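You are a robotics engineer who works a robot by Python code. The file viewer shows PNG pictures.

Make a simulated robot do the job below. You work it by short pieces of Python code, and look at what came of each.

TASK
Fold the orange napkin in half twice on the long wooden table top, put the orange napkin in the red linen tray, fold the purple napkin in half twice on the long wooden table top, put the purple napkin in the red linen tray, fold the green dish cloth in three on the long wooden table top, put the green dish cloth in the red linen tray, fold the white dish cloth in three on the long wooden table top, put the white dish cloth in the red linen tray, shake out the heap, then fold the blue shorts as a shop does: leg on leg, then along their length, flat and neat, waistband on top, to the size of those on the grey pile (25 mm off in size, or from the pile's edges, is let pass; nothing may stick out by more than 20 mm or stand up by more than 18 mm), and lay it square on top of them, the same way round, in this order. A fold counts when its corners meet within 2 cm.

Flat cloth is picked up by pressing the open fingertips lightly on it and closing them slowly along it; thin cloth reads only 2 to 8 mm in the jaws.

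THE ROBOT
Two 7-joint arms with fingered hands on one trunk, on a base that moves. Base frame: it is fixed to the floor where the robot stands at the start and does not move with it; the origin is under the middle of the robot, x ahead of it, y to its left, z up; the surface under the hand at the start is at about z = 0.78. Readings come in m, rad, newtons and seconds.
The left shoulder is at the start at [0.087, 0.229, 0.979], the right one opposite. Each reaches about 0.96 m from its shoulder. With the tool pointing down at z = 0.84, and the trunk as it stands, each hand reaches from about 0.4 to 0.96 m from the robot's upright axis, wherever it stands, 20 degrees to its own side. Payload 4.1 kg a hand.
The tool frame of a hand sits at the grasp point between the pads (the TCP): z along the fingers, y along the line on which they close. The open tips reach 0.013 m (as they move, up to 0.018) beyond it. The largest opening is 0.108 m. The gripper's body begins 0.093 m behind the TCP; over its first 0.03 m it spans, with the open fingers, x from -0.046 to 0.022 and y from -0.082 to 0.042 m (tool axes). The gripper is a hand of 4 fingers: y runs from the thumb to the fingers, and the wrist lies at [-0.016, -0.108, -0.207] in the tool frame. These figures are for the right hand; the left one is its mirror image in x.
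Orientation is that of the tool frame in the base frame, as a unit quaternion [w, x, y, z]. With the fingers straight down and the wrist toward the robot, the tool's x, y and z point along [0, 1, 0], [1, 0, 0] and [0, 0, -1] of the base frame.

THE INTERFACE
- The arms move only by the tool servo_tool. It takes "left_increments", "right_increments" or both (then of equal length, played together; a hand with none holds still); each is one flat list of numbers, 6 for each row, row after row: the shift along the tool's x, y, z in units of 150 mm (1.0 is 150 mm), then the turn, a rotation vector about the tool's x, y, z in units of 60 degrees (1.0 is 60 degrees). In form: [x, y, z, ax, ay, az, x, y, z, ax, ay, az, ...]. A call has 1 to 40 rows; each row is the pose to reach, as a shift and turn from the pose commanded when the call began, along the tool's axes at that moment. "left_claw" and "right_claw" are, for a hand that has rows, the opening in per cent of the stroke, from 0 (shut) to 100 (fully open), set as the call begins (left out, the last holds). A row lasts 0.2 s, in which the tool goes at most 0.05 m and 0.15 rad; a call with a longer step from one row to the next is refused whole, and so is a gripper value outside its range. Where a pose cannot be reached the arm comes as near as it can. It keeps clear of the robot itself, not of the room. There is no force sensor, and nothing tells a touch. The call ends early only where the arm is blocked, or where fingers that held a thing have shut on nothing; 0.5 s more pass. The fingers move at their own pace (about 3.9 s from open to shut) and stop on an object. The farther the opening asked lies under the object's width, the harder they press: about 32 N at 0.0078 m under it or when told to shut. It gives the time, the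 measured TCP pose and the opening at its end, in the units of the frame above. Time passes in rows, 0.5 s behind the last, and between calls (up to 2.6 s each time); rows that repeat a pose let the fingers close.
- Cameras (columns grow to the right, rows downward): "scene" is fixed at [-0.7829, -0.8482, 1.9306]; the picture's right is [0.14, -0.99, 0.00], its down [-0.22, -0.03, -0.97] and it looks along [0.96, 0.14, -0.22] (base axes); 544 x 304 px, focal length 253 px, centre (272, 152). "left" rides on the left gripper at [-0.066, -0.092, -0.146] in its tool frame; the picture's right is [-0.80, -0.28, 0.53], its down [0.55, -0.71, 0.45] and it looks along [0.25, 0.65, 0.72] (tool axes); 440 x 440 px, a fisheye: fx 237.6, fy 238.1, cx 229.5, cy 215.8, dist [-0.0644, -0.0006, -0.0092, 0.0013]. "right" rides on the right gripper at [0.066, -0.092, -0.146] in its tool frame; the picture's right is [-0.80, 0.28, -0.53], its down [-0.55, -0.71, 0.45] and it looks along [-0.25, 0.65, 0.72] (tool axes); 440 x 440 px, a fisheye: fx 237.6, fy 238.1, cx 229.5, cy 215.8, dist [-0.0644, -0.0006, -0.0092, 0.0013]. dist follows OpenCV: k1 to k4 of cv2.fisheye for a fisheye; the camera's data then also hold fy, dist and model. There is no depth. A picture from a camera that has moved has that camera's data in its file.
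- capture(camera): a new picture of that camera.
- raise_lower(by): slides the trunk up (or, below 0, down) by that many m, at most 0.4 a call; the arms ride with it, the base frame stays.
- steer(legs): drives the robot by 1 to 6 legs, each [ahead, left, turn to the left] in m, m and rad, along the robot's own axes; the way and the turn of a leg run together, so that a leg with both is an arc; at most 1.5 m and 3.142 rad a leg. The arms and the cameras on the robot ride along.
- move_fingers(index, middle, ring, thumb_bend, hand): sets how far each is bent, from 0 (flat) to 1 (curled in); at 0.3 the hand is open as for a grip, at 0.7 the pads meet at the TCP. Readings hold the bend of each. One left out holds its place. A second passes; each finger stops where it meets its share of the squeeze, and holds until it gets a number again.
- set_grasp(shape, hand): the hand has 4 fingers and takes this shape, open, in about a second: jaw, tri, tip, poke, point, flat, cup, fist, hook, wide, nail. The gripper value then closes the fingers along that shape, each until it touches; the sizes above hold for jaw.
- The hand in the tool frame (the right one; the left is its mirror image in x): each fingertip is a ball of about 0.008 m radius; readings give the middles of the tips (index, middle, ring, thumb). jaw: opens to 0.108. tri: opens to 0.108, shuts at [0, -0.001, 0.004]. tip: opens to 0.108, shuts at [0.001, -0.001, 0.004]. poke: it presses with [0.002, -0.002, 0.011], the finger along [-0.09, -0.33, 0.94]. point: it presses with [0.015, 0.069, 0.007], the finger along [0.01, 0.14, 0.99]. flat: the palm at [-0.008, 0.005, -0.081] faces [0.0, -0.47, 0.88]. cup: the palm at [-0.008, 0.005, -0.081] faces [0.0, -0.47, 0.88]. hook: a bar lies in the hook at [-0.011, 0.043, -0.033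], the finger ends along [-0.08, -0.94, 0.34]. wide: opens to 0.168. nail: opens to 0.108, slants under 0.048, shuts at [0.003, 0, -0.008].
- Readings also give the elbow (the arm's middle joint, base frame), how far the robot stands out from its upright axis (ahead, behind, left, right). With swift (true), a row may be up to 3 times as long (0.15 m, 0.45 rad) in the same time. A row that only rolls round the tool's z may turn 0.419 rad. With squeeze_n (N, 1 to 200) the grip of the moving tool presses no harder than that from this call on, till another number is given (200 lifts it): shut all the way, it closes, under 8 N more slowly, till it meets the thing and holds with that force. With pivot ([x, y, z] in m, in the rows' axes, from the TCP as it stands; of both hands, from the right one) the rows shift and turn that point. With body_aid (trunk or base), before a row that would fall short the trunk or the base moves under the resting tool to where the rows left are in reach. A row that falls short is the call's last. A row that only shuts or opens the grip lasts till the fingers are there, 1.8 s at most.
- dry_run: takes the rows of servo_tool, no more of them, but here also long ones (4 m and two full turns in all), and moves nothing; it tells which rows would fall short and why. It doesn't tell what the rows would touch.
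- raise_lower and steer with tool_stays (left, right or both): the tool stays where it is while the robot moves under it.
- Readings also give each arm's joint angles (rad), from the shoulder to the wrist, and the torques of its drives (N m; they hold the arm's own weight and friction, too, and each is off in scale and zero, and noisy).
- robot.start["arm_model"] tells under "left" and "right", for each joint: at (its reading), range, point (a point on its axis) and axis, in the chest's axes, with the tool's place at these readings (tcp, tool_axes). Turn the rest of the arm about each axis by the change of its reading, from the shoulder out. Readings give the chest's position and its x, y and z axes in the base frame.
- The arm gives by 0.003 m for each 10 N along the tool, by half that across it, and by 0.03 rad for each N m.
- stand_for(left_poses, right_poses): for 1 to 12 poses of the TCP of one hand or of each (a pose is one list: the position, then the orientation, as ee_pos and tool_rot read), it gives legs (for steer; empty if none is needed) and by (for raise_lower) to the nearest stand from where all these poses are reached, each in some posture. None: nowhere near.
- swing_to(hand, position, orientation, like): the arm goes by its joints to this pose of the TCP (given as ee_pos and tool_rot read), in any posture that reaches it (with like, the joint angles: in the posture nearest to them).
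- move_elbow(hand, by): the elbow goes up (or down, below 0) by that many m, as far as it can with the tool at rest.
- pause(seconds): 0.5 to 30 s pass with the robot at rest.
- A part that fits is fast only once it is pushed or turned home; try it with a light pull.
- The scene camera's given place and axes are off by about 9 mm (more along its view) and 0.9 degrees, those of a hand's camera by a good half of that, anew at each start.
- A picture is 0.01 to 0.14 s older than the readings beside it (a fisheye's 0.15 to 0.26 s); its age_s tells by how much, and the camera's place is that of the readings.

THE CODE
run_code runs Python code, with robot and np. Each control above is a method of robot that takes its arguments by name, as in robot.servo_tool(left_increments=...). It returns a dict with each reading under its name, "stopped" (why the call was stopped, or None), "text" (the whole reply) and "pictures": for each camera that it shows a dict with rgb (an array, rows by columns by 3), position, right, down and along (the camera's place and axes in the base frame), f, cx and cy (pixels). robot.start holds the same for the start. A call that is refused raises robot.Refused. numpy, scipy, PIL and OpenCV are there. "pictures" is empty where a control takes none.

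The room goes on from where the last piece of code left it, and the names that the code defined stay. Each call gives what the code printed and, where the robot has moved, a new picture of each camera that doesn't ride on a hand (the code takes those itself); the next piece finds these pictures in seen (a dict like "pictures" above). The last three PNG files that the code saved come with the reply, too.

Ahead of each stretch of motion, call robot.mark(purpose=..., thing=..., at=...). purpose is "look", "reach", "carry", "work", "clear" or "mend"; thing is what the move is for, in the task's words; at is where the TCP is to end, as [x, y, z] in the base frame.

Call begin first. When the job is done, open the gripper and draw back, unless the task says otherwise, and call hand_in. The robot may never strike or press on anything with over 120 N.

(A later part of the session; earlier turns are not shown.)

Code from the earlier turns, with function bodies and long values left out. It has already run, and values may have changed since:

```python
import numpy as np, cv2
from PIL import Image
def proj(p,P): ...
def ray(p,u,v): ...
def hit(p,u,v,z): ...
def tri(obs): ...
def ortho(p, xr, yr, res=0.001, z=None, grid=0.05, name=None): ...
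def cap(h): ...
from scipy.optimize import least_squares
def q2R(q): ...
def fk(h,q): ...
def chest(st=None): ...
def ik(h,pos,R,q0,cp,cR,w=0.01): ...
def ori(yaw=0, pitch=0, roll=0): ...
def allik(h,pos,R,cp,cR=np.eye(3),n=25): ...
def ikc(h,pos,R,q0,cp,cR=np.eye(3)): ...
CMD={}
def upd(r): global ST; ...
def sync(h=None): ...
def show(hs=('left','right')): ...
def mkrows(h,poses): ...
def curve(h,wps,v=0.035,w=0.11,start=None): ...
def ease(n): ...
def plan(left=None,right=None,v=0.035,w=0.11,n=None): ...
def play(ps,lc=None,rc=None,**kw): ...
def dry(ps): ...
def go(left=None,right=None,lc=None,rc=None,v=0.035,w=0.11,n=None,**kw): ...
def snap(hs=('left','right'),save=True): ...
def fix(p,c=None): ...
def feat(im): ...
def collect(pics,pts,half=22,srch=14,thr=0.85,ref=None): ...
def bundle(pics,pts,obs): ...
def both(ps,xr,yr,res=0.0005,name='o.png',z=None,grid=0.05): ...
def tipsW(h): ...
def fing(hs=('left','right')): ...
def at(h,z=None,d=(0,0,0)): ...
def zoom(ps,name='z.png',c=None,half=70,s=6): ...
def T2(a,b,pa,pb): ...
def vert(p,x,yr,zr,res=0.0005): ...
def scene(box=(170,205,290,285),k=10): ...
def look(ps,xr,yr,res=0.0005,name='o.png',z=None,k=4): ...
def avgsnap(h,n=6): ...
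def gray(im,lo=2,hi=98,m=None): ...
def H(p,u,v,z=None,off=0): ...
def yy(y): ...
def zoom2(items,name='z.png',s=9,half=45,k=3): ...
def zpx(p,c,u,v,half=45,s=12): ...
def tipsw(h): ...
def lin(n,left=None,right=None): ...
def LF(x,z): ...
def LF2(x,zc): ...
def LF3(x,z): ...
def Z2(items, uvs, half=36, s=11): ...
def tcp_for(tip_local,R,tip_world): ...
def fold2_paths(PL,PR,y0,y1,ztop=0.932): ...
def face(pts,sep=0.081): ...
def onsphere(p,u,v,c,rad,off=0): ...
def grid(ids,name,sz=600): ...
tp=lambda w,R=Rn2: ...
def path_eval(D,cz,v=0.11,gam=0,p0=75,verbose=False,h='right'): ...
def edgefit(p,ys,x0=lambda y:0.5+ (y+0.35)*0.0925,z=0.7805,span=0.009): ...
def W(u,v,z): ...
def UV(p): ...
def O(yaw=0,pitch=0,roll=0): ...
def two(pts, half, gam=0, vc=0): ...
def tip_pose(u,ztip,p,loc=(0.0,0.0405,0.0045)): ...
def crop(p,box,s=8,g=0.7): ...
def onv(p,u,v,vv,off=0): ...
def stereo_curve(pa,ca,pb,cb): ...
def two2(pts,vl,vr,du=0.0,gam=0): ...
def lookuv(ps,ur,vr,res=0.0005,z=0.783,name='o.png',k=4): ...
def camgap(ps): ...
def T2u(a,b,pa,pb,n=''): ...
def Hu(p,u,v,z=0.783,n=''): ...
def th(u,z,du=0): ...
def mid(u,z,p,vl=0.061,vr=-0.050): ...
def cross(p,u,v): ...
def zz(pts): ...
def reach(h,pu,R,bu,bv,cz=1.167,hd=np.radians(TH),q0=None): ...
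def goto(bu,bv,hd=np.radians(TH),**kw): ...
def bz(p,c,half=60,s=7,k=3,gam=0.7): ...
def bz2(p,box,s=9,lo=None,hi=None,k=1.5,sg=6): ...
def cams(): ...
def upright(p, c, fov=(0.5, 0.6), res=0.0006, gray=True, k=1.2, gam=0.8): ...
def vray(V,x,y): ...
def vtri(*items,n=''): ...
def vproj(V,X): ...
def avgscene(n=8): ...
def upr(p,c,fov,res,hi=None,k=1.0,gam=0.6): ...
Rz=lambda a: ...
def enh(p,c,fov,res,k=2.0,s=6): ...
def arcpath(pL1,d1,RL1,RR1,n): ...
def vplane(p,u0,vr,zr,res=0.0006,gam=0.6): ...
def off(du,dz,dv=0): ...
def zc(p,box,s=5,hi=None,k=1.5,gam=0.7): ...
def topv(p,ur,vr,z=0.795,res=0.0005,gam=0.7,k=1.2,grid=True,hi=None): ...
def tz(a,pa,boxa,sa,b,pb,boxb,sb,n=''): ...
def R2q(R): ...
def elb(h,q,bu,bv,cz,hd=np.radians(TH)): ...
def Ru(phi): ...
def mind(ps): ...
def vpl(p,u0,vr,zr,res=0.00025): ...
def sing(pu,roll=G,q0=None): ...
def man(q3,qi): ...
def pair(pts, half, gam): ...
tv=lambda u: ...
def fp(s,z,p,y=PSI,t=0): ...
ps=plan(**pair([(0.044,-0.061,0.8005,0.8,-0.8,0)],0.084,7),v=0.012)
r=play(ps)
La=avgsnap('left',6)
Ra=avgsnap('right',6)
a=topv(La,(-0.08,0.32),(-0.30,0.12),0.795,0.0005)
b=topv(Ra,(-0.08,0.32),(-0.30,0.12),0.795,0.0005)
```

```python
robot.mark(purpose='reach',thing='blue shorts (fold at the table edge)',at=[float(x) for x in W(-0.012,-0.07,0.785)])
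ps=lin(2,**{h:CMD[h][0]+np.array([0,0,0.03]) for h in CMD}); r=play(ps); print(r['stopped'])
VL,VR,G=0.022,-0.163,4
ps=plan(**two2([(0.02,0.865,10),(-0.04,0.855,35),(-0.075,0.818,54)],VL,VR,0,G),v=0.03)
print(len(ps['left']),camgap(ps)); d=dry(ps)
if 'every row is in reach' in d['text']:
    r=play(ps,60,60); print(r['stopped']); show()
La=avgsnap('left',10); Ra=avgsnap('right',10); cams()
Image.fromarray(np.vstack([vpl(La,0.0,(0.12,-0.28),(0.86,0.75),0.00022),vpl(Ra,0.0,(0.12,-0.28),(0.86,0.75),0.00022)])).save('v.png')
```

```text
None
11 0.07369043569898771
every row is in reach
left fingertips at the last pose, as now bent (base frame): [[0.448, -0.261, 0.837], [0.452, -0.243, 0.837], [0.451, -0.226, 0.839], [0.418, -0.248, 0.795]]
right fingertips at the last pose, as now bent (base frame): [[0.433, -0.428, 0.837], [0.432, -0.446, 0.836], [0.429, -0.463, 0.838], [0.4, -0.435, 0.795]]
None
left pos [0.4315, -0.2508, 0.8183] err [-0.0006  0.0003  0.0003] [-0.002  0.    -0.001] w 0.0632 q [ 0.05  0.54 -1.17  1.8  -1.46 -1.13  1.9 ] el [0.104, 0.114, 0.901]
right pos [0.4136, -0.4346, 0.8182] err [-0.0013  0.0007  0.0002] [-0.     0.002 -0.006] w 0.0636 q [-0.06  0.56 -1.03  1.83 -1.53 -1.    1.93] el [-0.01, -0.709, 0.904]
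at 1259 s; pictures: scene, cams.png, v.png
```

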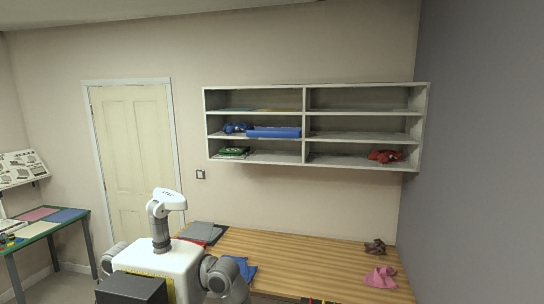

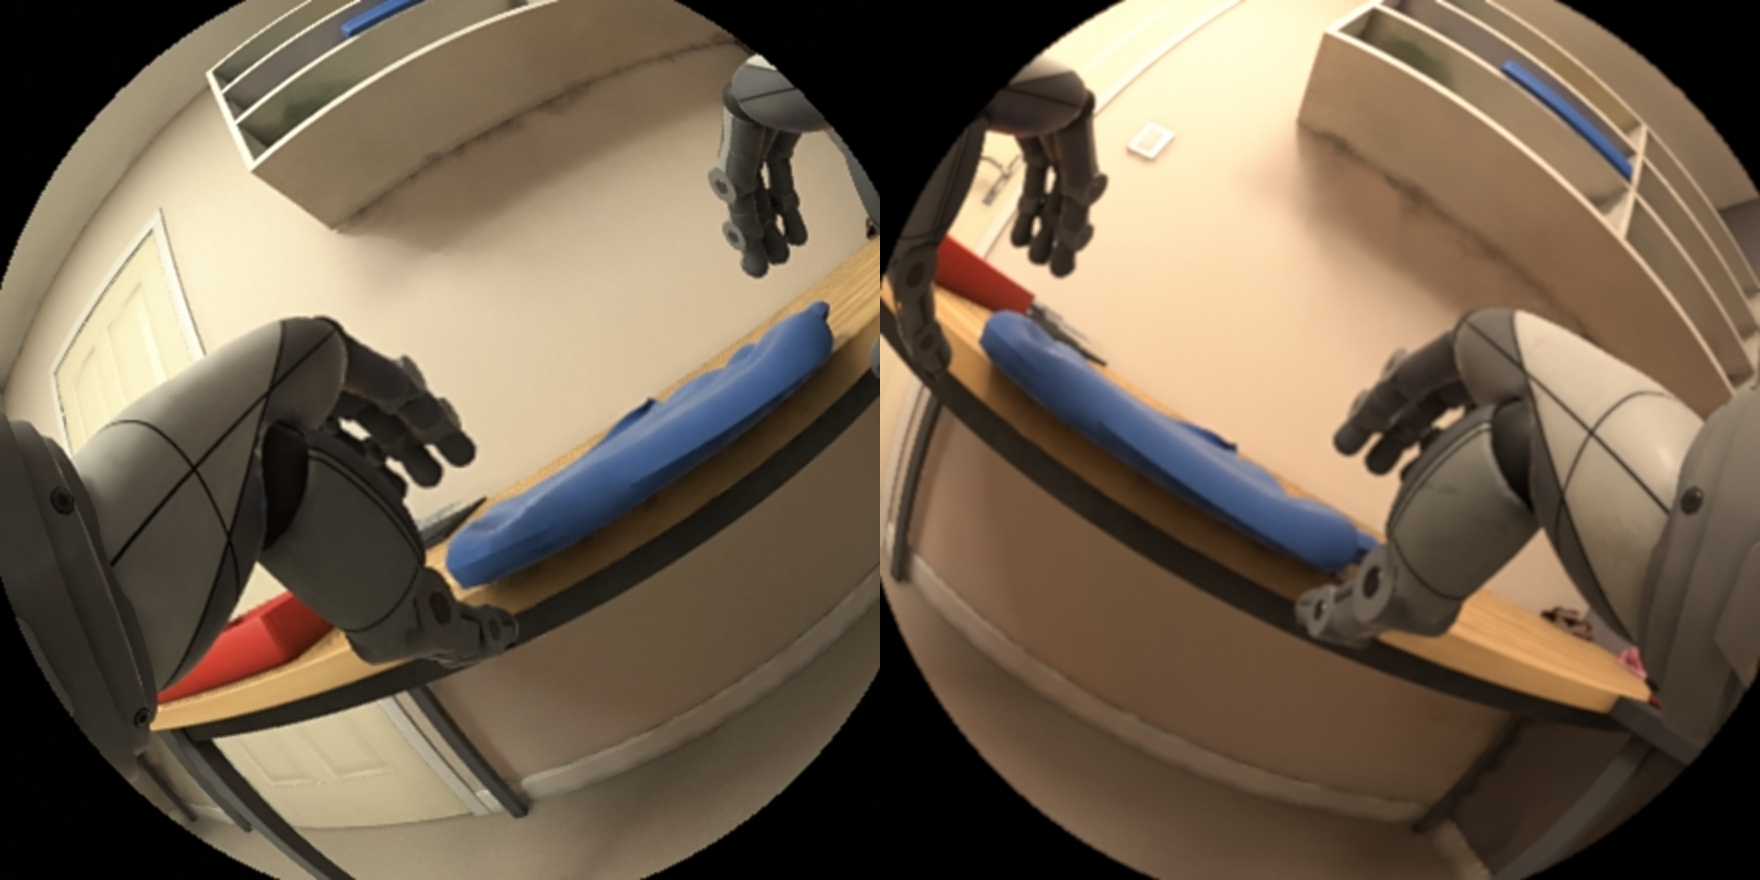

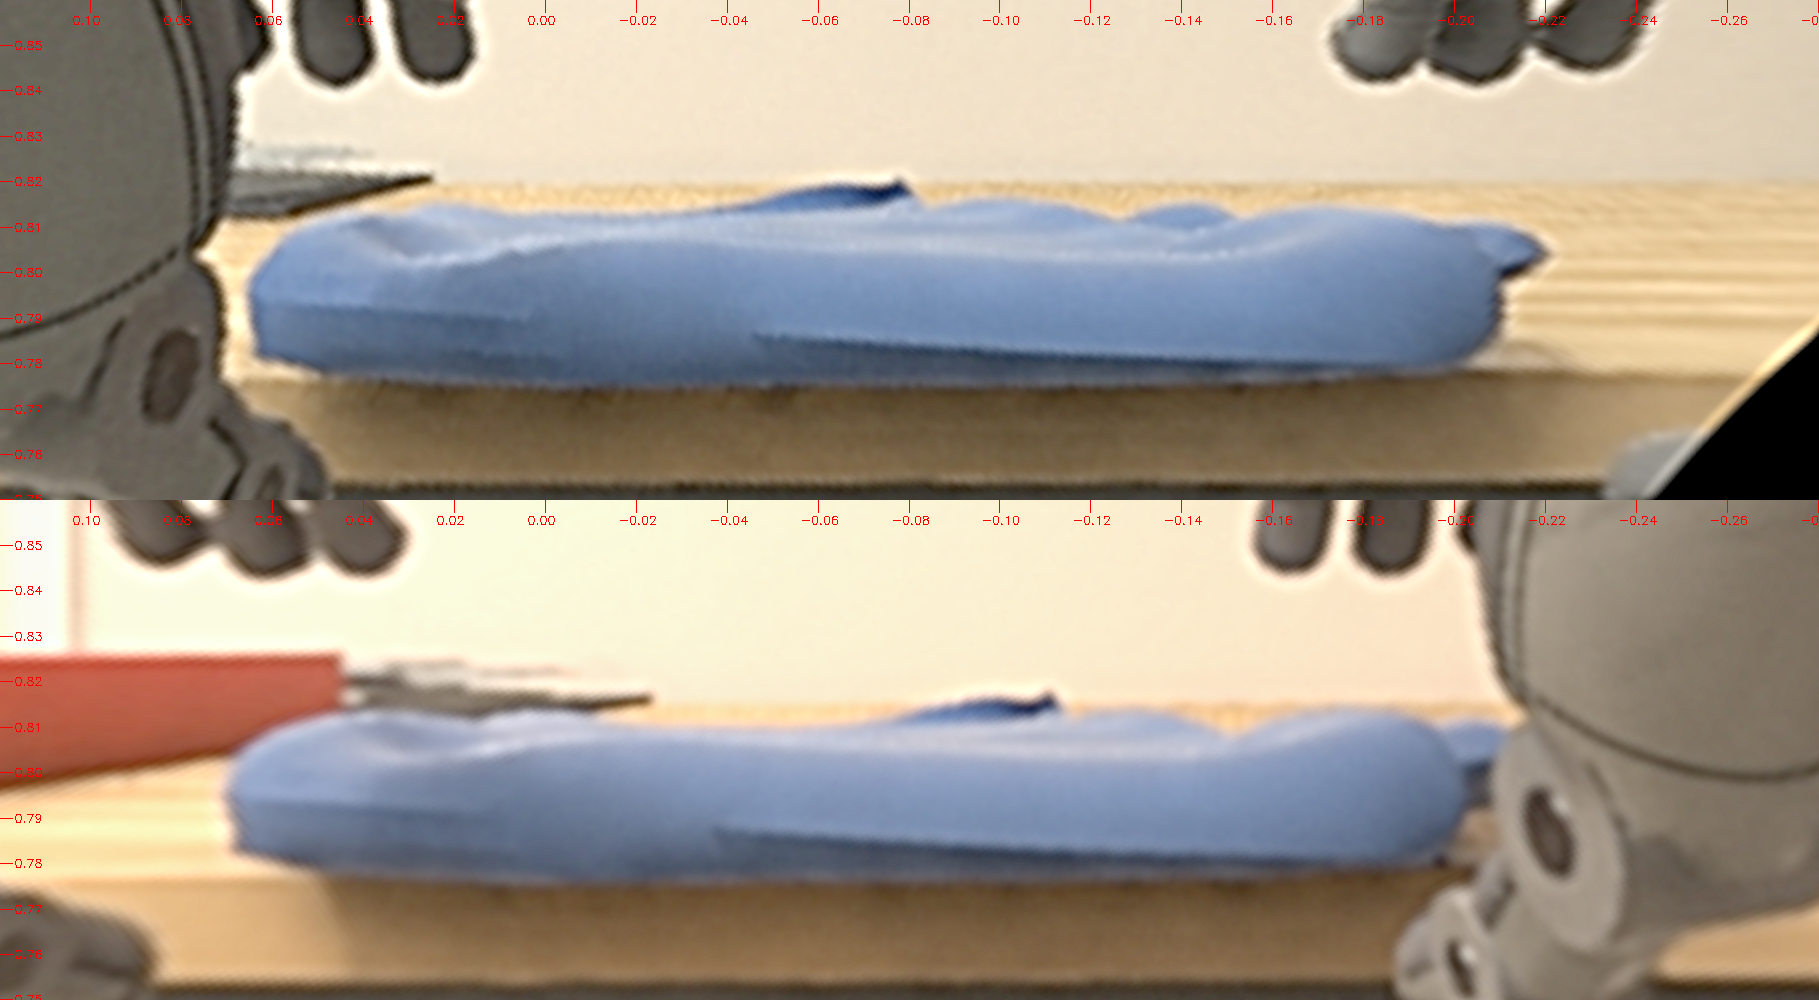

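```python
VL,VR,G=0.032,-0.175,4
ps=plan(**two2([(-0.06,0.80,65),(-0.045,0.794,67),(-0.023,0.793,68)],VL,VR,0,G),v=0.016)
print(len(ps['left']),camgap(ps)); d=dry(ps)
if 'every row is in reach' in d['text']:
    r=play(ps); print(r['stopped']); show()
for h in CMD: print(h,np.round(tipsw(h),3))
La=avgsnap('left',6); Ra=avgsnap('right',6); cams()
```

```text
6 0.08092694596096528
every row is in reach
left fingertips at the last pose, as now bent (base frame): [[0.501, -0.257, 0.829], [0.504, -0.238, 0.829], [0.504, -0.221, 0.831], [0.473, -0.241, 0.755]]
right fingertips at the last pose, as now bent (base frame): [[0.484, -0.444, 0.829], [0.483, -0.463, 0.828], [0.479, -0.48, 0.829], [0.452, -0.454, 0.754]]
None
left pos [0.4847, -0.2456, 0.794] err [-0.0001  0.0004  0.001 ] [ 0.002  0.    -0.001] w 0.0632 q [ 0.17  0.5  -1.16  1.47 -1.71 -1.22  2.25] el [0.15, 0.094, 0.9]
right pos [0.4651, -0.4516, 0.7936] err [-0.0004  0.0005  0.0006] [0.005 0.002 0.002] w 0.0636 q [ 0.08  0.53 -1.03  1.5  -1.8  -1.13  2.32] el [0.047, -0.704, 0.902]
left [[ 0.501 -0.256  0.83 ]
 [ 0.504 -0.238  0.829]
 [ 0.504 -0.221  0.831]
 [ 0.474 -0.241  0.756]]
right [[ 0.484 -0.444  0.829]
 [ 0.484 -0.463  0.829]
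 [ 0.479 -0.48   0.83 ]
 [ 0.453 -0.453  0.755]]
at 1261 s; pictures: scene, cams.png
```

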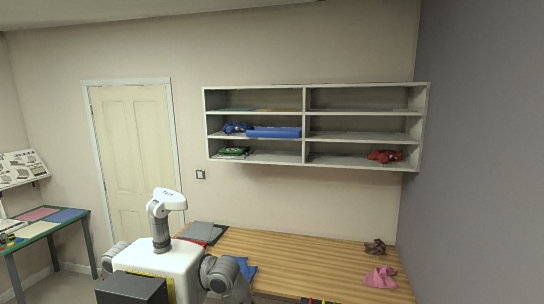

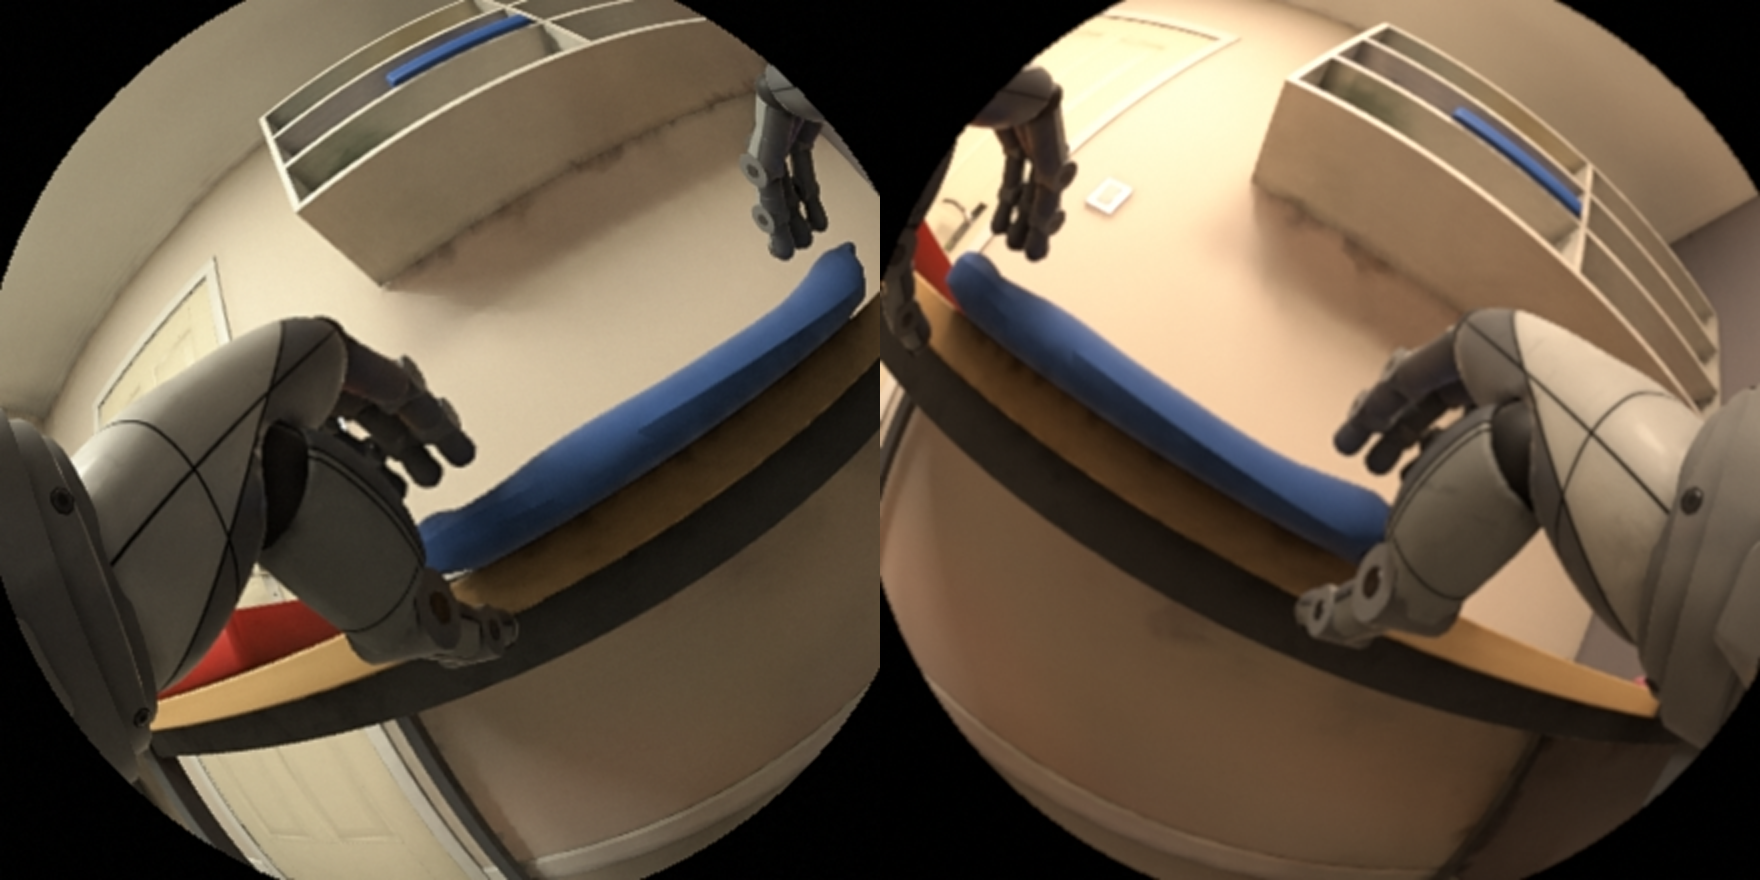

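```python
P=two2([(-0.0128,0.7885,68)],VL,VR,0,G)
ps=lin(11,left=P['left'][0],right=P['right'][0])
for h in ps: ps[h]+= [ps[h][-1]]*3
r=play(ps,0,0,squeeze_n=22); print(r['stopped']); show(); fing()
La=avgsnap('left',6); Ra=avgsnap('right',6); cams()
```

```text
None
left pos [0.4937, -0.2469, 0.7907] err [-0.0012  0.      0.0022] [-0.    -0.005 -0.001] w 0.0 q [ 0.18  0.49 -1.16  1.43 -1.71 -1.21  2.27] el [0.156, 0.089, 0.9]
right pos [0.474, -0.4518, 0.791] err [-0.0017  0.0012  0.0025] [ 0.005 -0.003 -0.   ] w 0.0 q [ 0.1   0.52 -1.03  1.46 -1.8  -1.13  2.33] el [0.055, -0.701, 0.901]
left w 0.0 bend [0.66, 0.68, 0.71, 0.69] tips [[-0.008, 0.0082, 0.0063], [0.0101, 0.0093, 0.0063], [0.0267, 0.0027, -0.0004], [0.0, -0.0111, 0.0031]] tq [8.33, 2.77, 2.53, 5.23, 0.76, 0.12, 0.17]
right w 0.0 bend [0.68, 0.69, 0.71, 0.69] tips [[0.0123, 0.0055, 0.0051], [-0.0093, 0.007, 0.0064], [-0.0265, 0.0034, 0.0018], [-0.0001, -0.0141, 0.004]] tq [8.01, 2.45, 3.89, 10.35, 0.43, 0.12, -0.2]
at 1264 s; pictures: scene, cams.png
```

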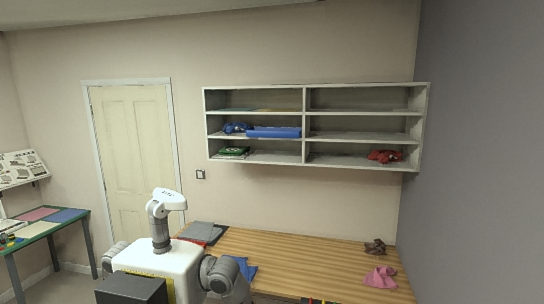

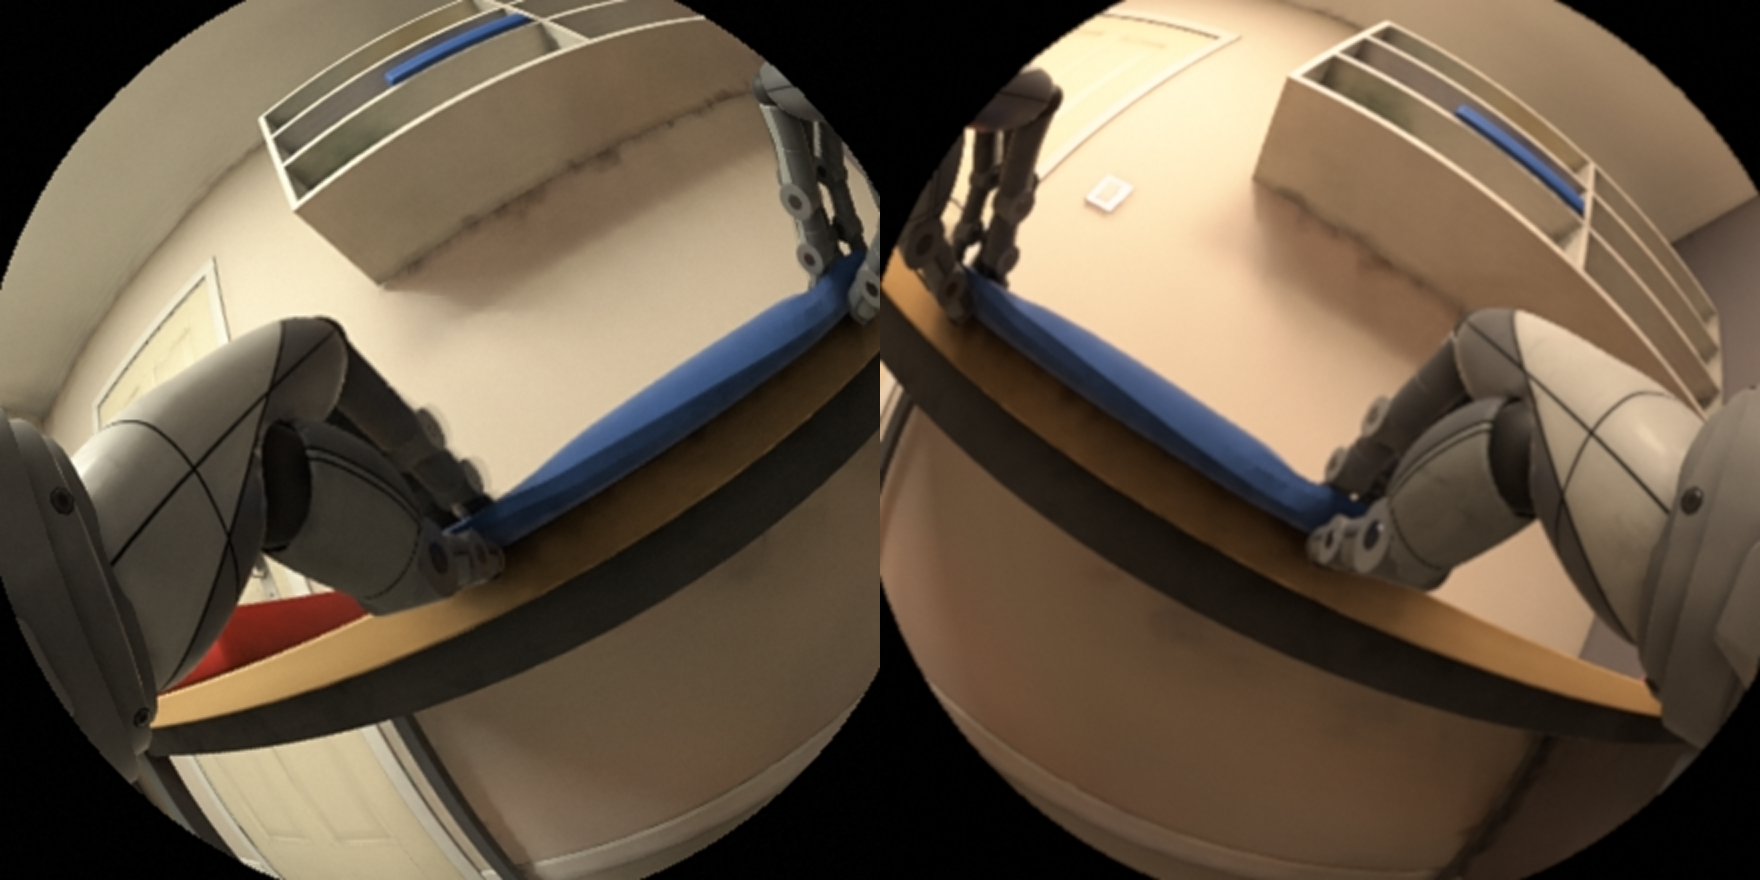

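```python
robot.mark(purpose='carry',thing='blue shorts (to the grey pile)',at=[float(x) for x in W(0.363,0.37,0.845)])
ps=plan(**two2([(-0.011,0.805,66),(0.003,0.855,58)],VL,VR,0,G),v=0.02)
r=play(ps); print(r['stopped']); show(); fing()
La=avgsnap('left',6); Ra=avgsnap('right',6); cams()
Image.fromarray(np.hstack([zc(La,(190,200,330,340),7),zc(Ra,(140,200,280,340),7)])).save('z.png')
```

```text
None
left pos [0.5104, -0.248, 0.8554] err [-0.0003  0.0004  0.0004] [-0.    -0.001 -0.006] w 0.0 q [ 0.17  0.55 -1.08  1.76 -1.4  -1.05  1.91] el [0.155, 0.11, 0.909]
right pos [0.4909, -0.4532, 0.8557] err [-0.0005  0.0013  0.0007] [ 0.003 -0.003 -0.004] w 0.0 q [ 0.06  0.55 -0.93  1.78 -1.46 -0.93  1.93] el [0.041, -0.713, 0.905]
left w 0.0 bend [0.67, 0.68, 0.72, 0.7] tips [[-0.0109, 0.0056, 0.0048], [0.0097, 0.008, 0.0056], [0.0269, 0.0006, 0.0002], [0.0002, -0.0128, 0.0039]] tq [10.27, 3.08, 4.19, 8.8, -0.84, -0.49, 0.15]
right w 0.0 bend [0.69, 0.7, 0.72, 0.7] tips [[0.0092, 0.0029, 0.0047], [-0.009, 0.0062, 0.0046], [-0.0276, -0.0009, -0.0012], [0.0007, -0.0145, 0.0058]] tq [10.41, 3.59, 4.55, 14.86, -1.03, -0.59, 0.02]
at 1266 s; pictures: scene, cams.png, z.png
```

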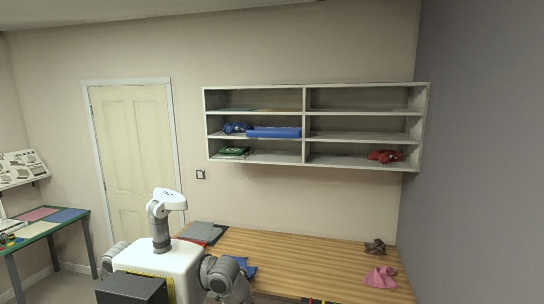

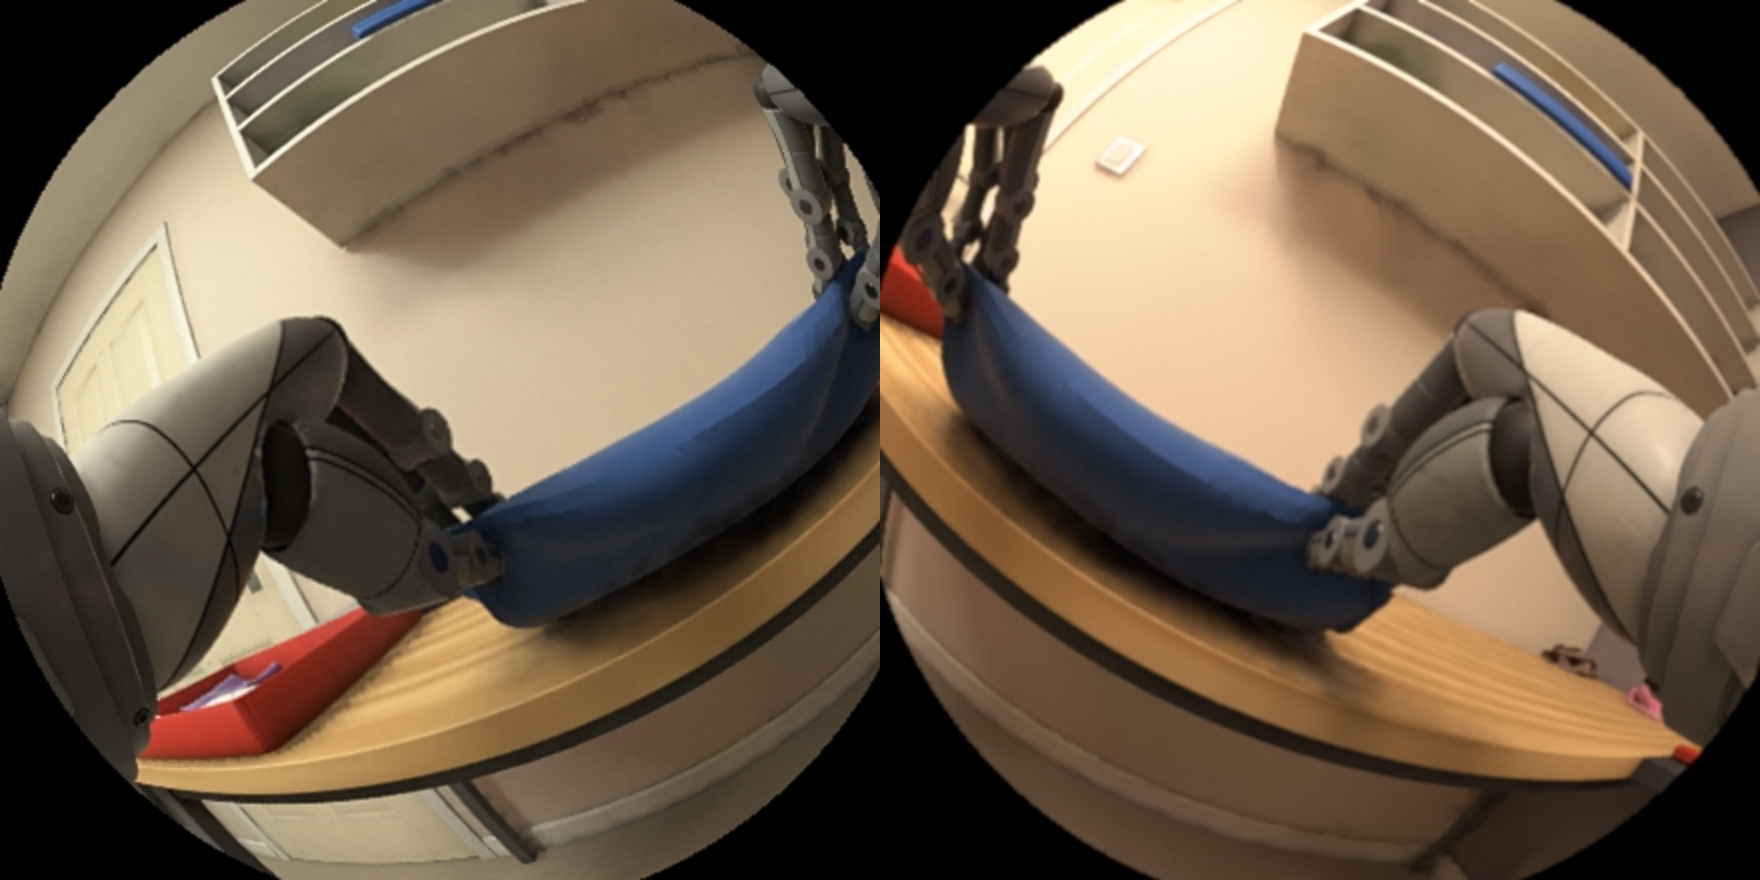

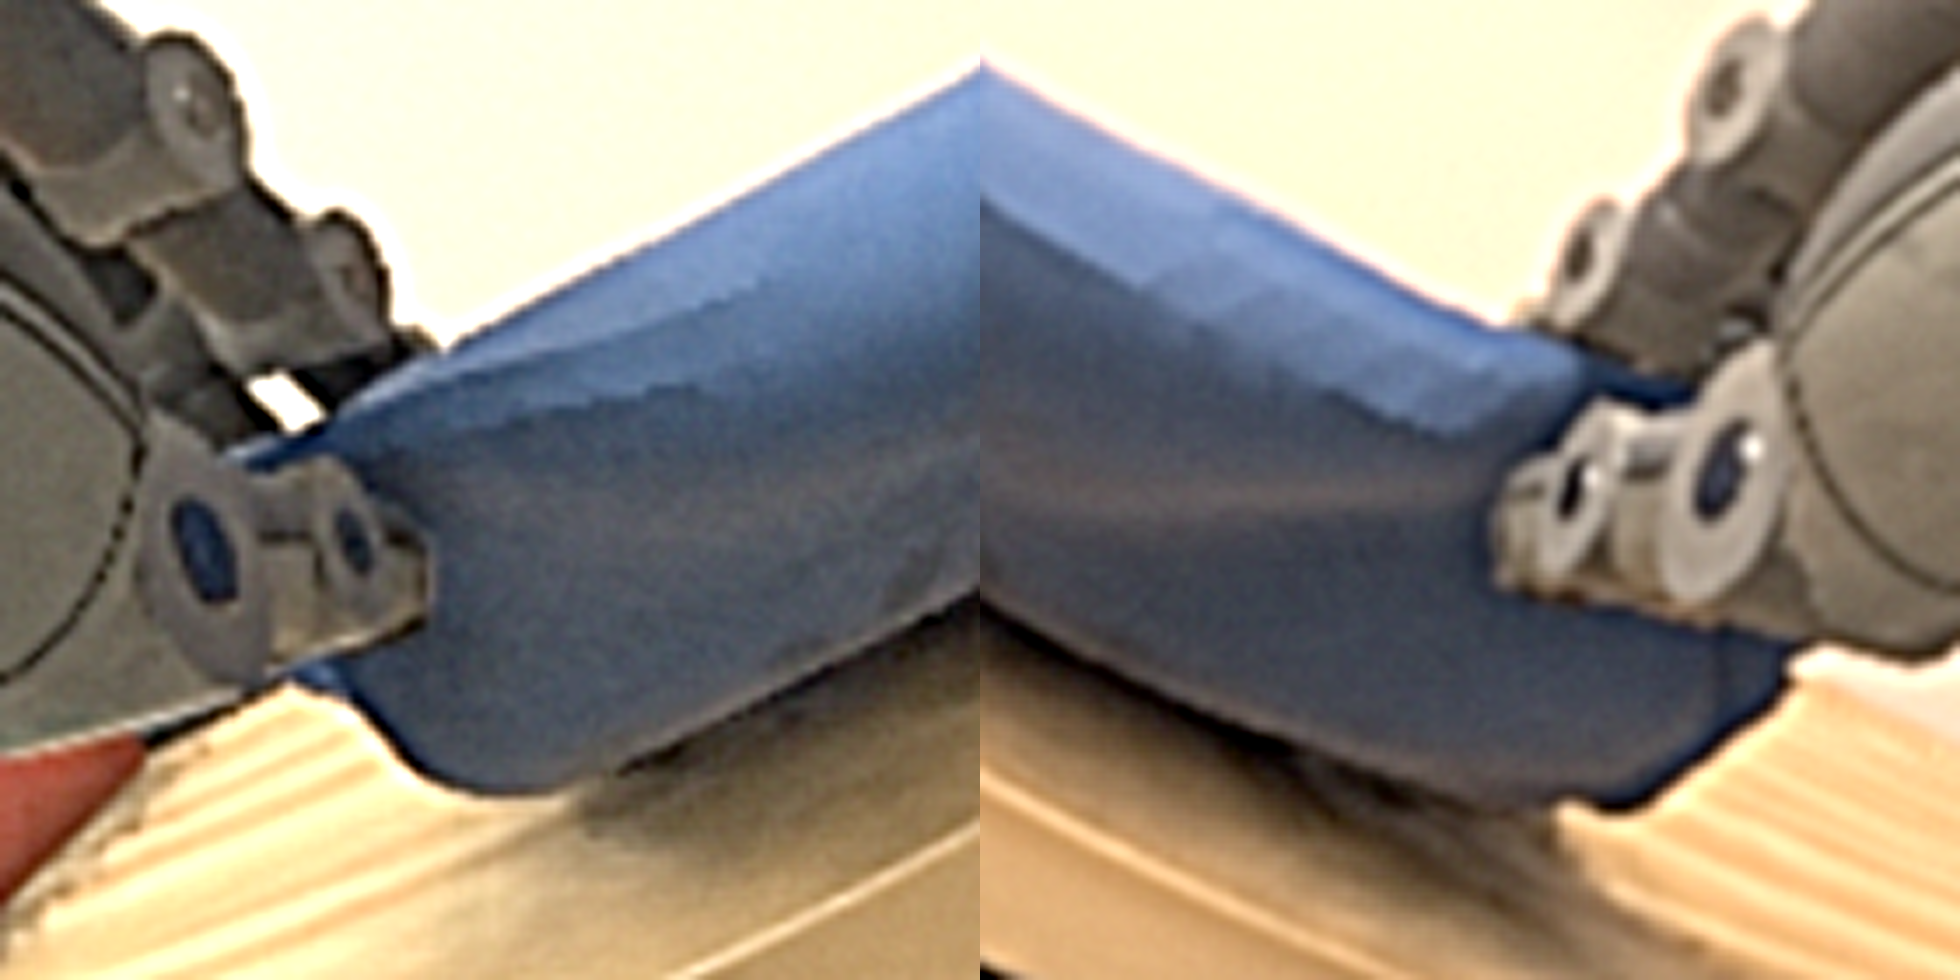

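```python
ps=plan(**two2([(0.045,0.95,58),(0.12,1.05,60),(0.20,1.10,60)],VL,VR,0,G),v=0.03)
d=dry(ps)
if 'every row is in reach' in d['text']:
    r=play(ps); print(r['stopped']); show()
La=avgsnap('left',6); Ra=avgsnap('right',6); cams(); scene((170,190,290,290),9)
```

```text
every row is in reach
left fingertips at the last pose, as now bent (base frame): [[0.711, -0.279, 1.104], [0.716, -0.258, 1.104], [0.71, -0.24, 1.101], [0.702, -0.267, 1.088]]
right fingertips at the last pose, as now bent (base frame): [[0.693, -0.465, 1.101], [0.694, -0.483, 1.103], [0.684, -0.5, 1.099], [0.683, -0.473, 1.085]]
None
left pos [0.7058, -0.2668, 1.1004] err [-0.001  -0.      0.0004] [-0.001  0.002 -0.001] w 0.0 q [ 0.66  0.52 -0.83  1.83 -0.72 -1.    1.4 ] el [0.33, 0.062, 0.991]
right pos [0.6868, -0.4733, 1.1003] err [-0.0007 -0.0004  0.0003] [0.005 0.001 0.   ] w 0.0 q [ 0.58  0.54 -0.73  1.86 -0.7  -0.93  1.36] el [0.239, -0.706, 0.98]
at 1272 s; pictures: scene, cams.png, s.png
```

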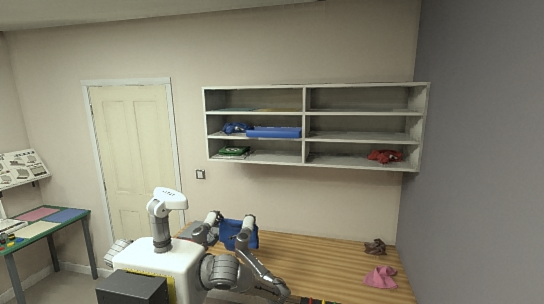

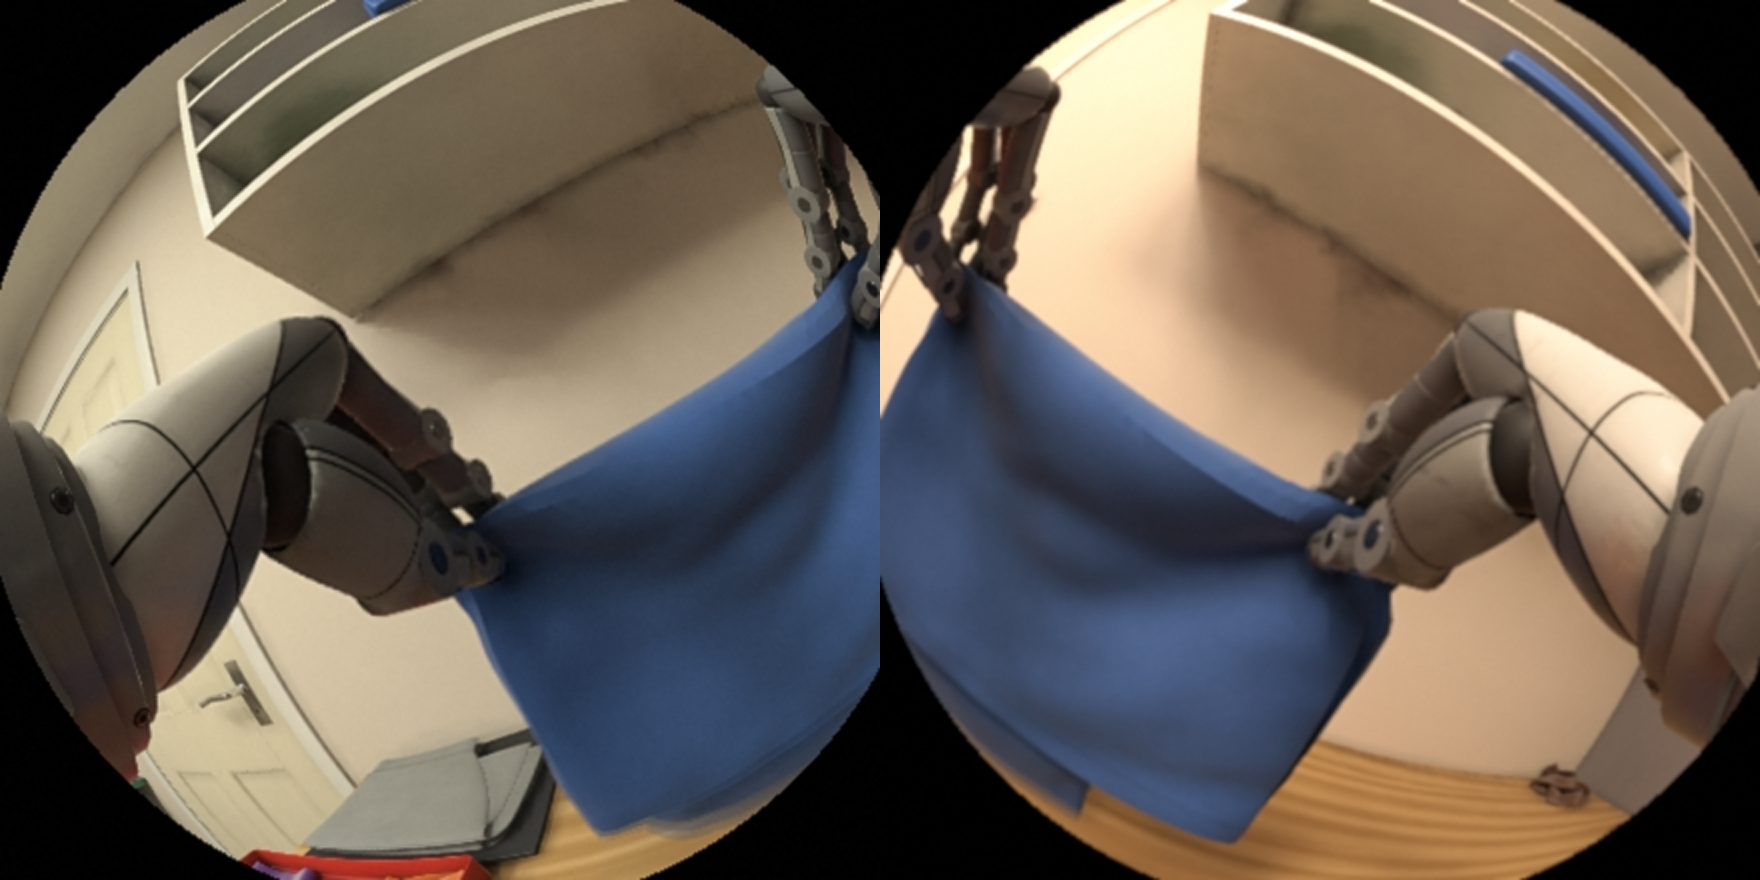

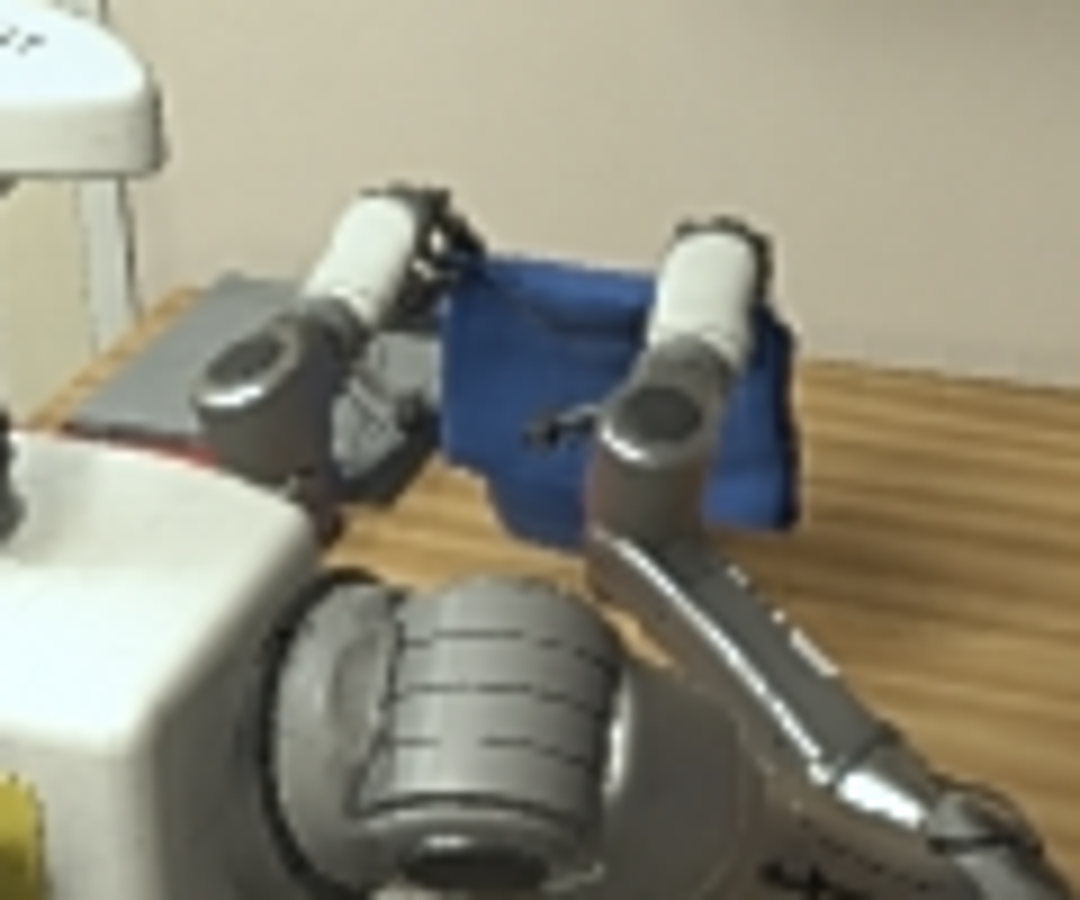

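```python
La=avgsnap('left',10); Ra=avgsnap('right',10)
bl=(220,280,440,440); br=(0,280,220,440)
Image.fromarray(np.hstack([zc(La,bl,4),zc(Ra,br,4)])).save('z.png')
def top2(p,ur,vr,z,res=0.0005): return topv(p,ur,vr,z,res,hi=float(np.percentile(p['rgb'][...,2],90)))
Image.fromarray(top2(La,(0.28,0.68),(0.12,0.58),0.815)).save('t.png')
S=avgscene(); S['hand']='scene'
Image.fromarray(vpl(S,0.24,(0.12,-0.30),(1.14,0.80),0.0005)).save('v.png')
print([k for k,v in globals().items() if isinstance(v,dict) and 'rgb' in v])
```

```text
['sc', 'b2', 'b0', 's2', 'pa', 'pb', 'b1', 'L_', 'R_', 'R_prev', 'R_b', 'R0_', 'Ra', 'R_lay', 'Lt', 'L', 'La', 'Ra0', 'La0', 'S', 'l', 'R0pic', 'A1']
at 1273 s; pictures: z.png, t.png, v.png
```

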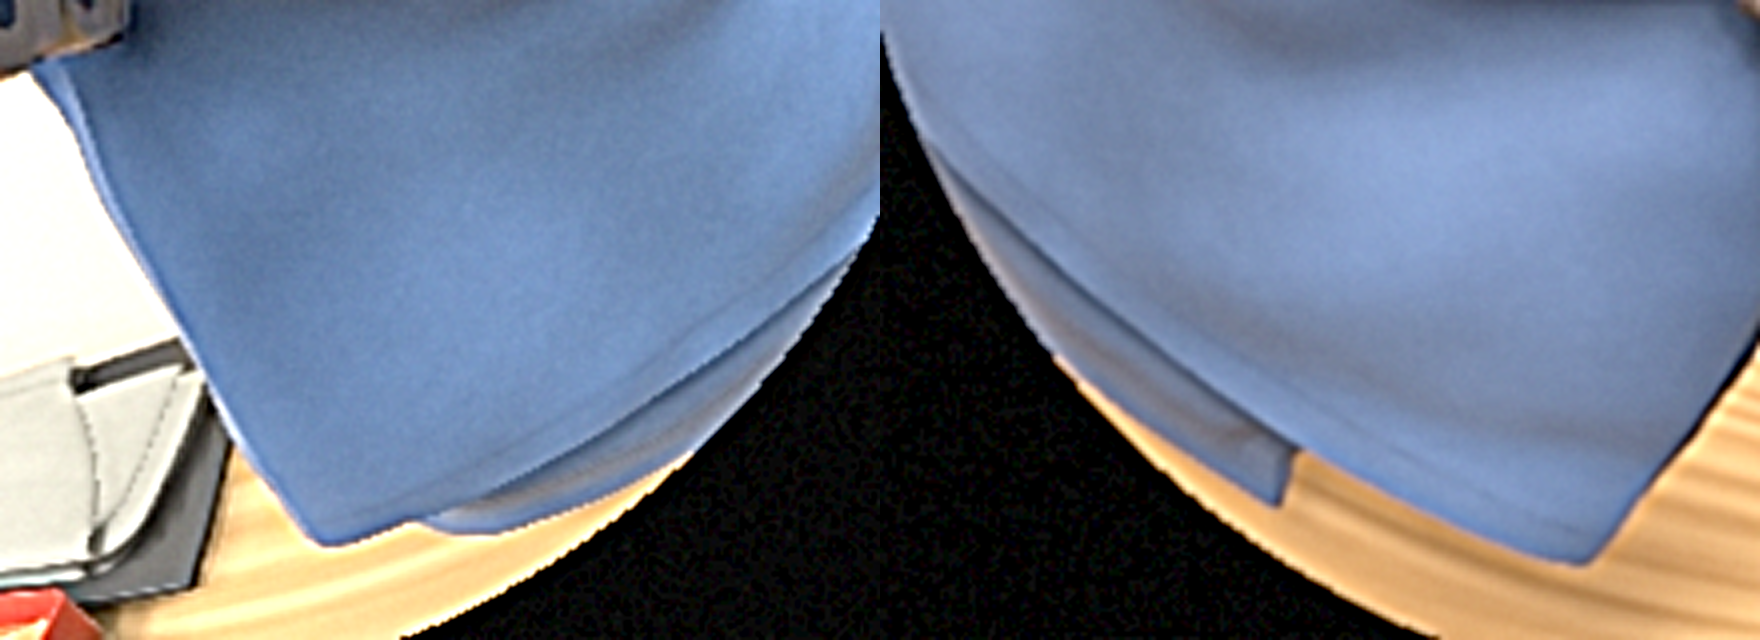

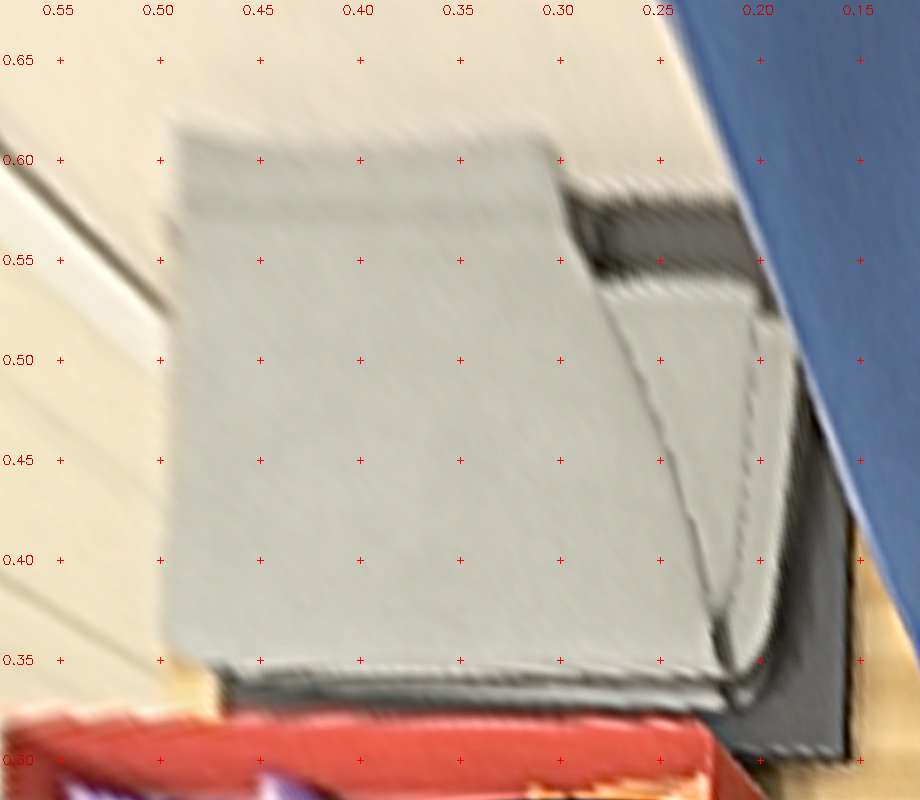

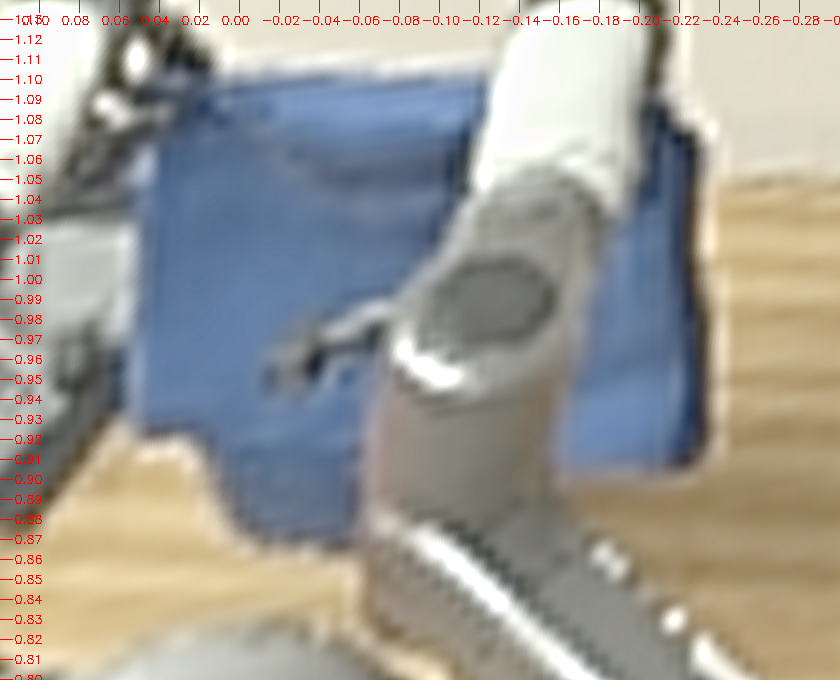

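```python
def spx(u,v,z): return proj(fix(S),W(u,v,z)[None])[0]
def tri2(p,box,s,xy,vz,n):
    a=spx(0.24,*vz); X,e=tri([(fix(p),box[0]+(xy[0]+.5)/s-.5,box[1]+(xy[1]+.5)/s-.5),(fix(S),a[0],a[1])]); print(n,np.round(UV(X),3),np.round(e,3))
tri2(La,bl,4,(322,545),(0.056,0.925),'hem inner')
tri2(Ra,br,4,(1590-880,565),(-0.215,0.905),'hem outer')
tri2(La,bl,4,(440,530),(0.005,0.875),'band left')
for p,box,xy,n in [(Ra,br,(1280-880,505),'band right'),(La,bl,(440,530),'band left'),(La,bl,(322,545),'hem inner'),(Ra,br,(1590-880,565),'hem outer')]:
    import itertools
    f=fix(p); px=np.array([box[0]+xy[0]/4,box[1]+xy[1]/4])
    s=[least_squares(lambda x:proj(f,W(u,x[0],x[1])[None])[0]-px,[0,0.9]).x for u in (0.21,0.23,0.25,0.27)]
    print(n,np.round(s,3).tolist())
```

```text
hem inner [0.144 0.018 0.985] [0.01 0.01]
hem outer [ 0.21  -0.22   0.913] [0.011 0.011]
band left [0.275 0.034 0.84 ] [0.013 0.013]
band right [[-0.134, 0.865], [-0.136, 0.842], [-0.138, 0.818], [-0.139, 0.795]]
band left [[0.027, 0.896], [0.032, 0.874], [0.038, 0.853], [0.043, 0.831]]
hem inner [[0.057, 0.911], [0.065, 0.89], [0.074, 0.87], [0.083, 0.85]]
hem outer [[-0.221, 0.898], [-0.232, 0.878], [-0.242, 0.858], [-0.253, 0.838]]
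at 1273 s; pictures: none, as the robot has not moved
```

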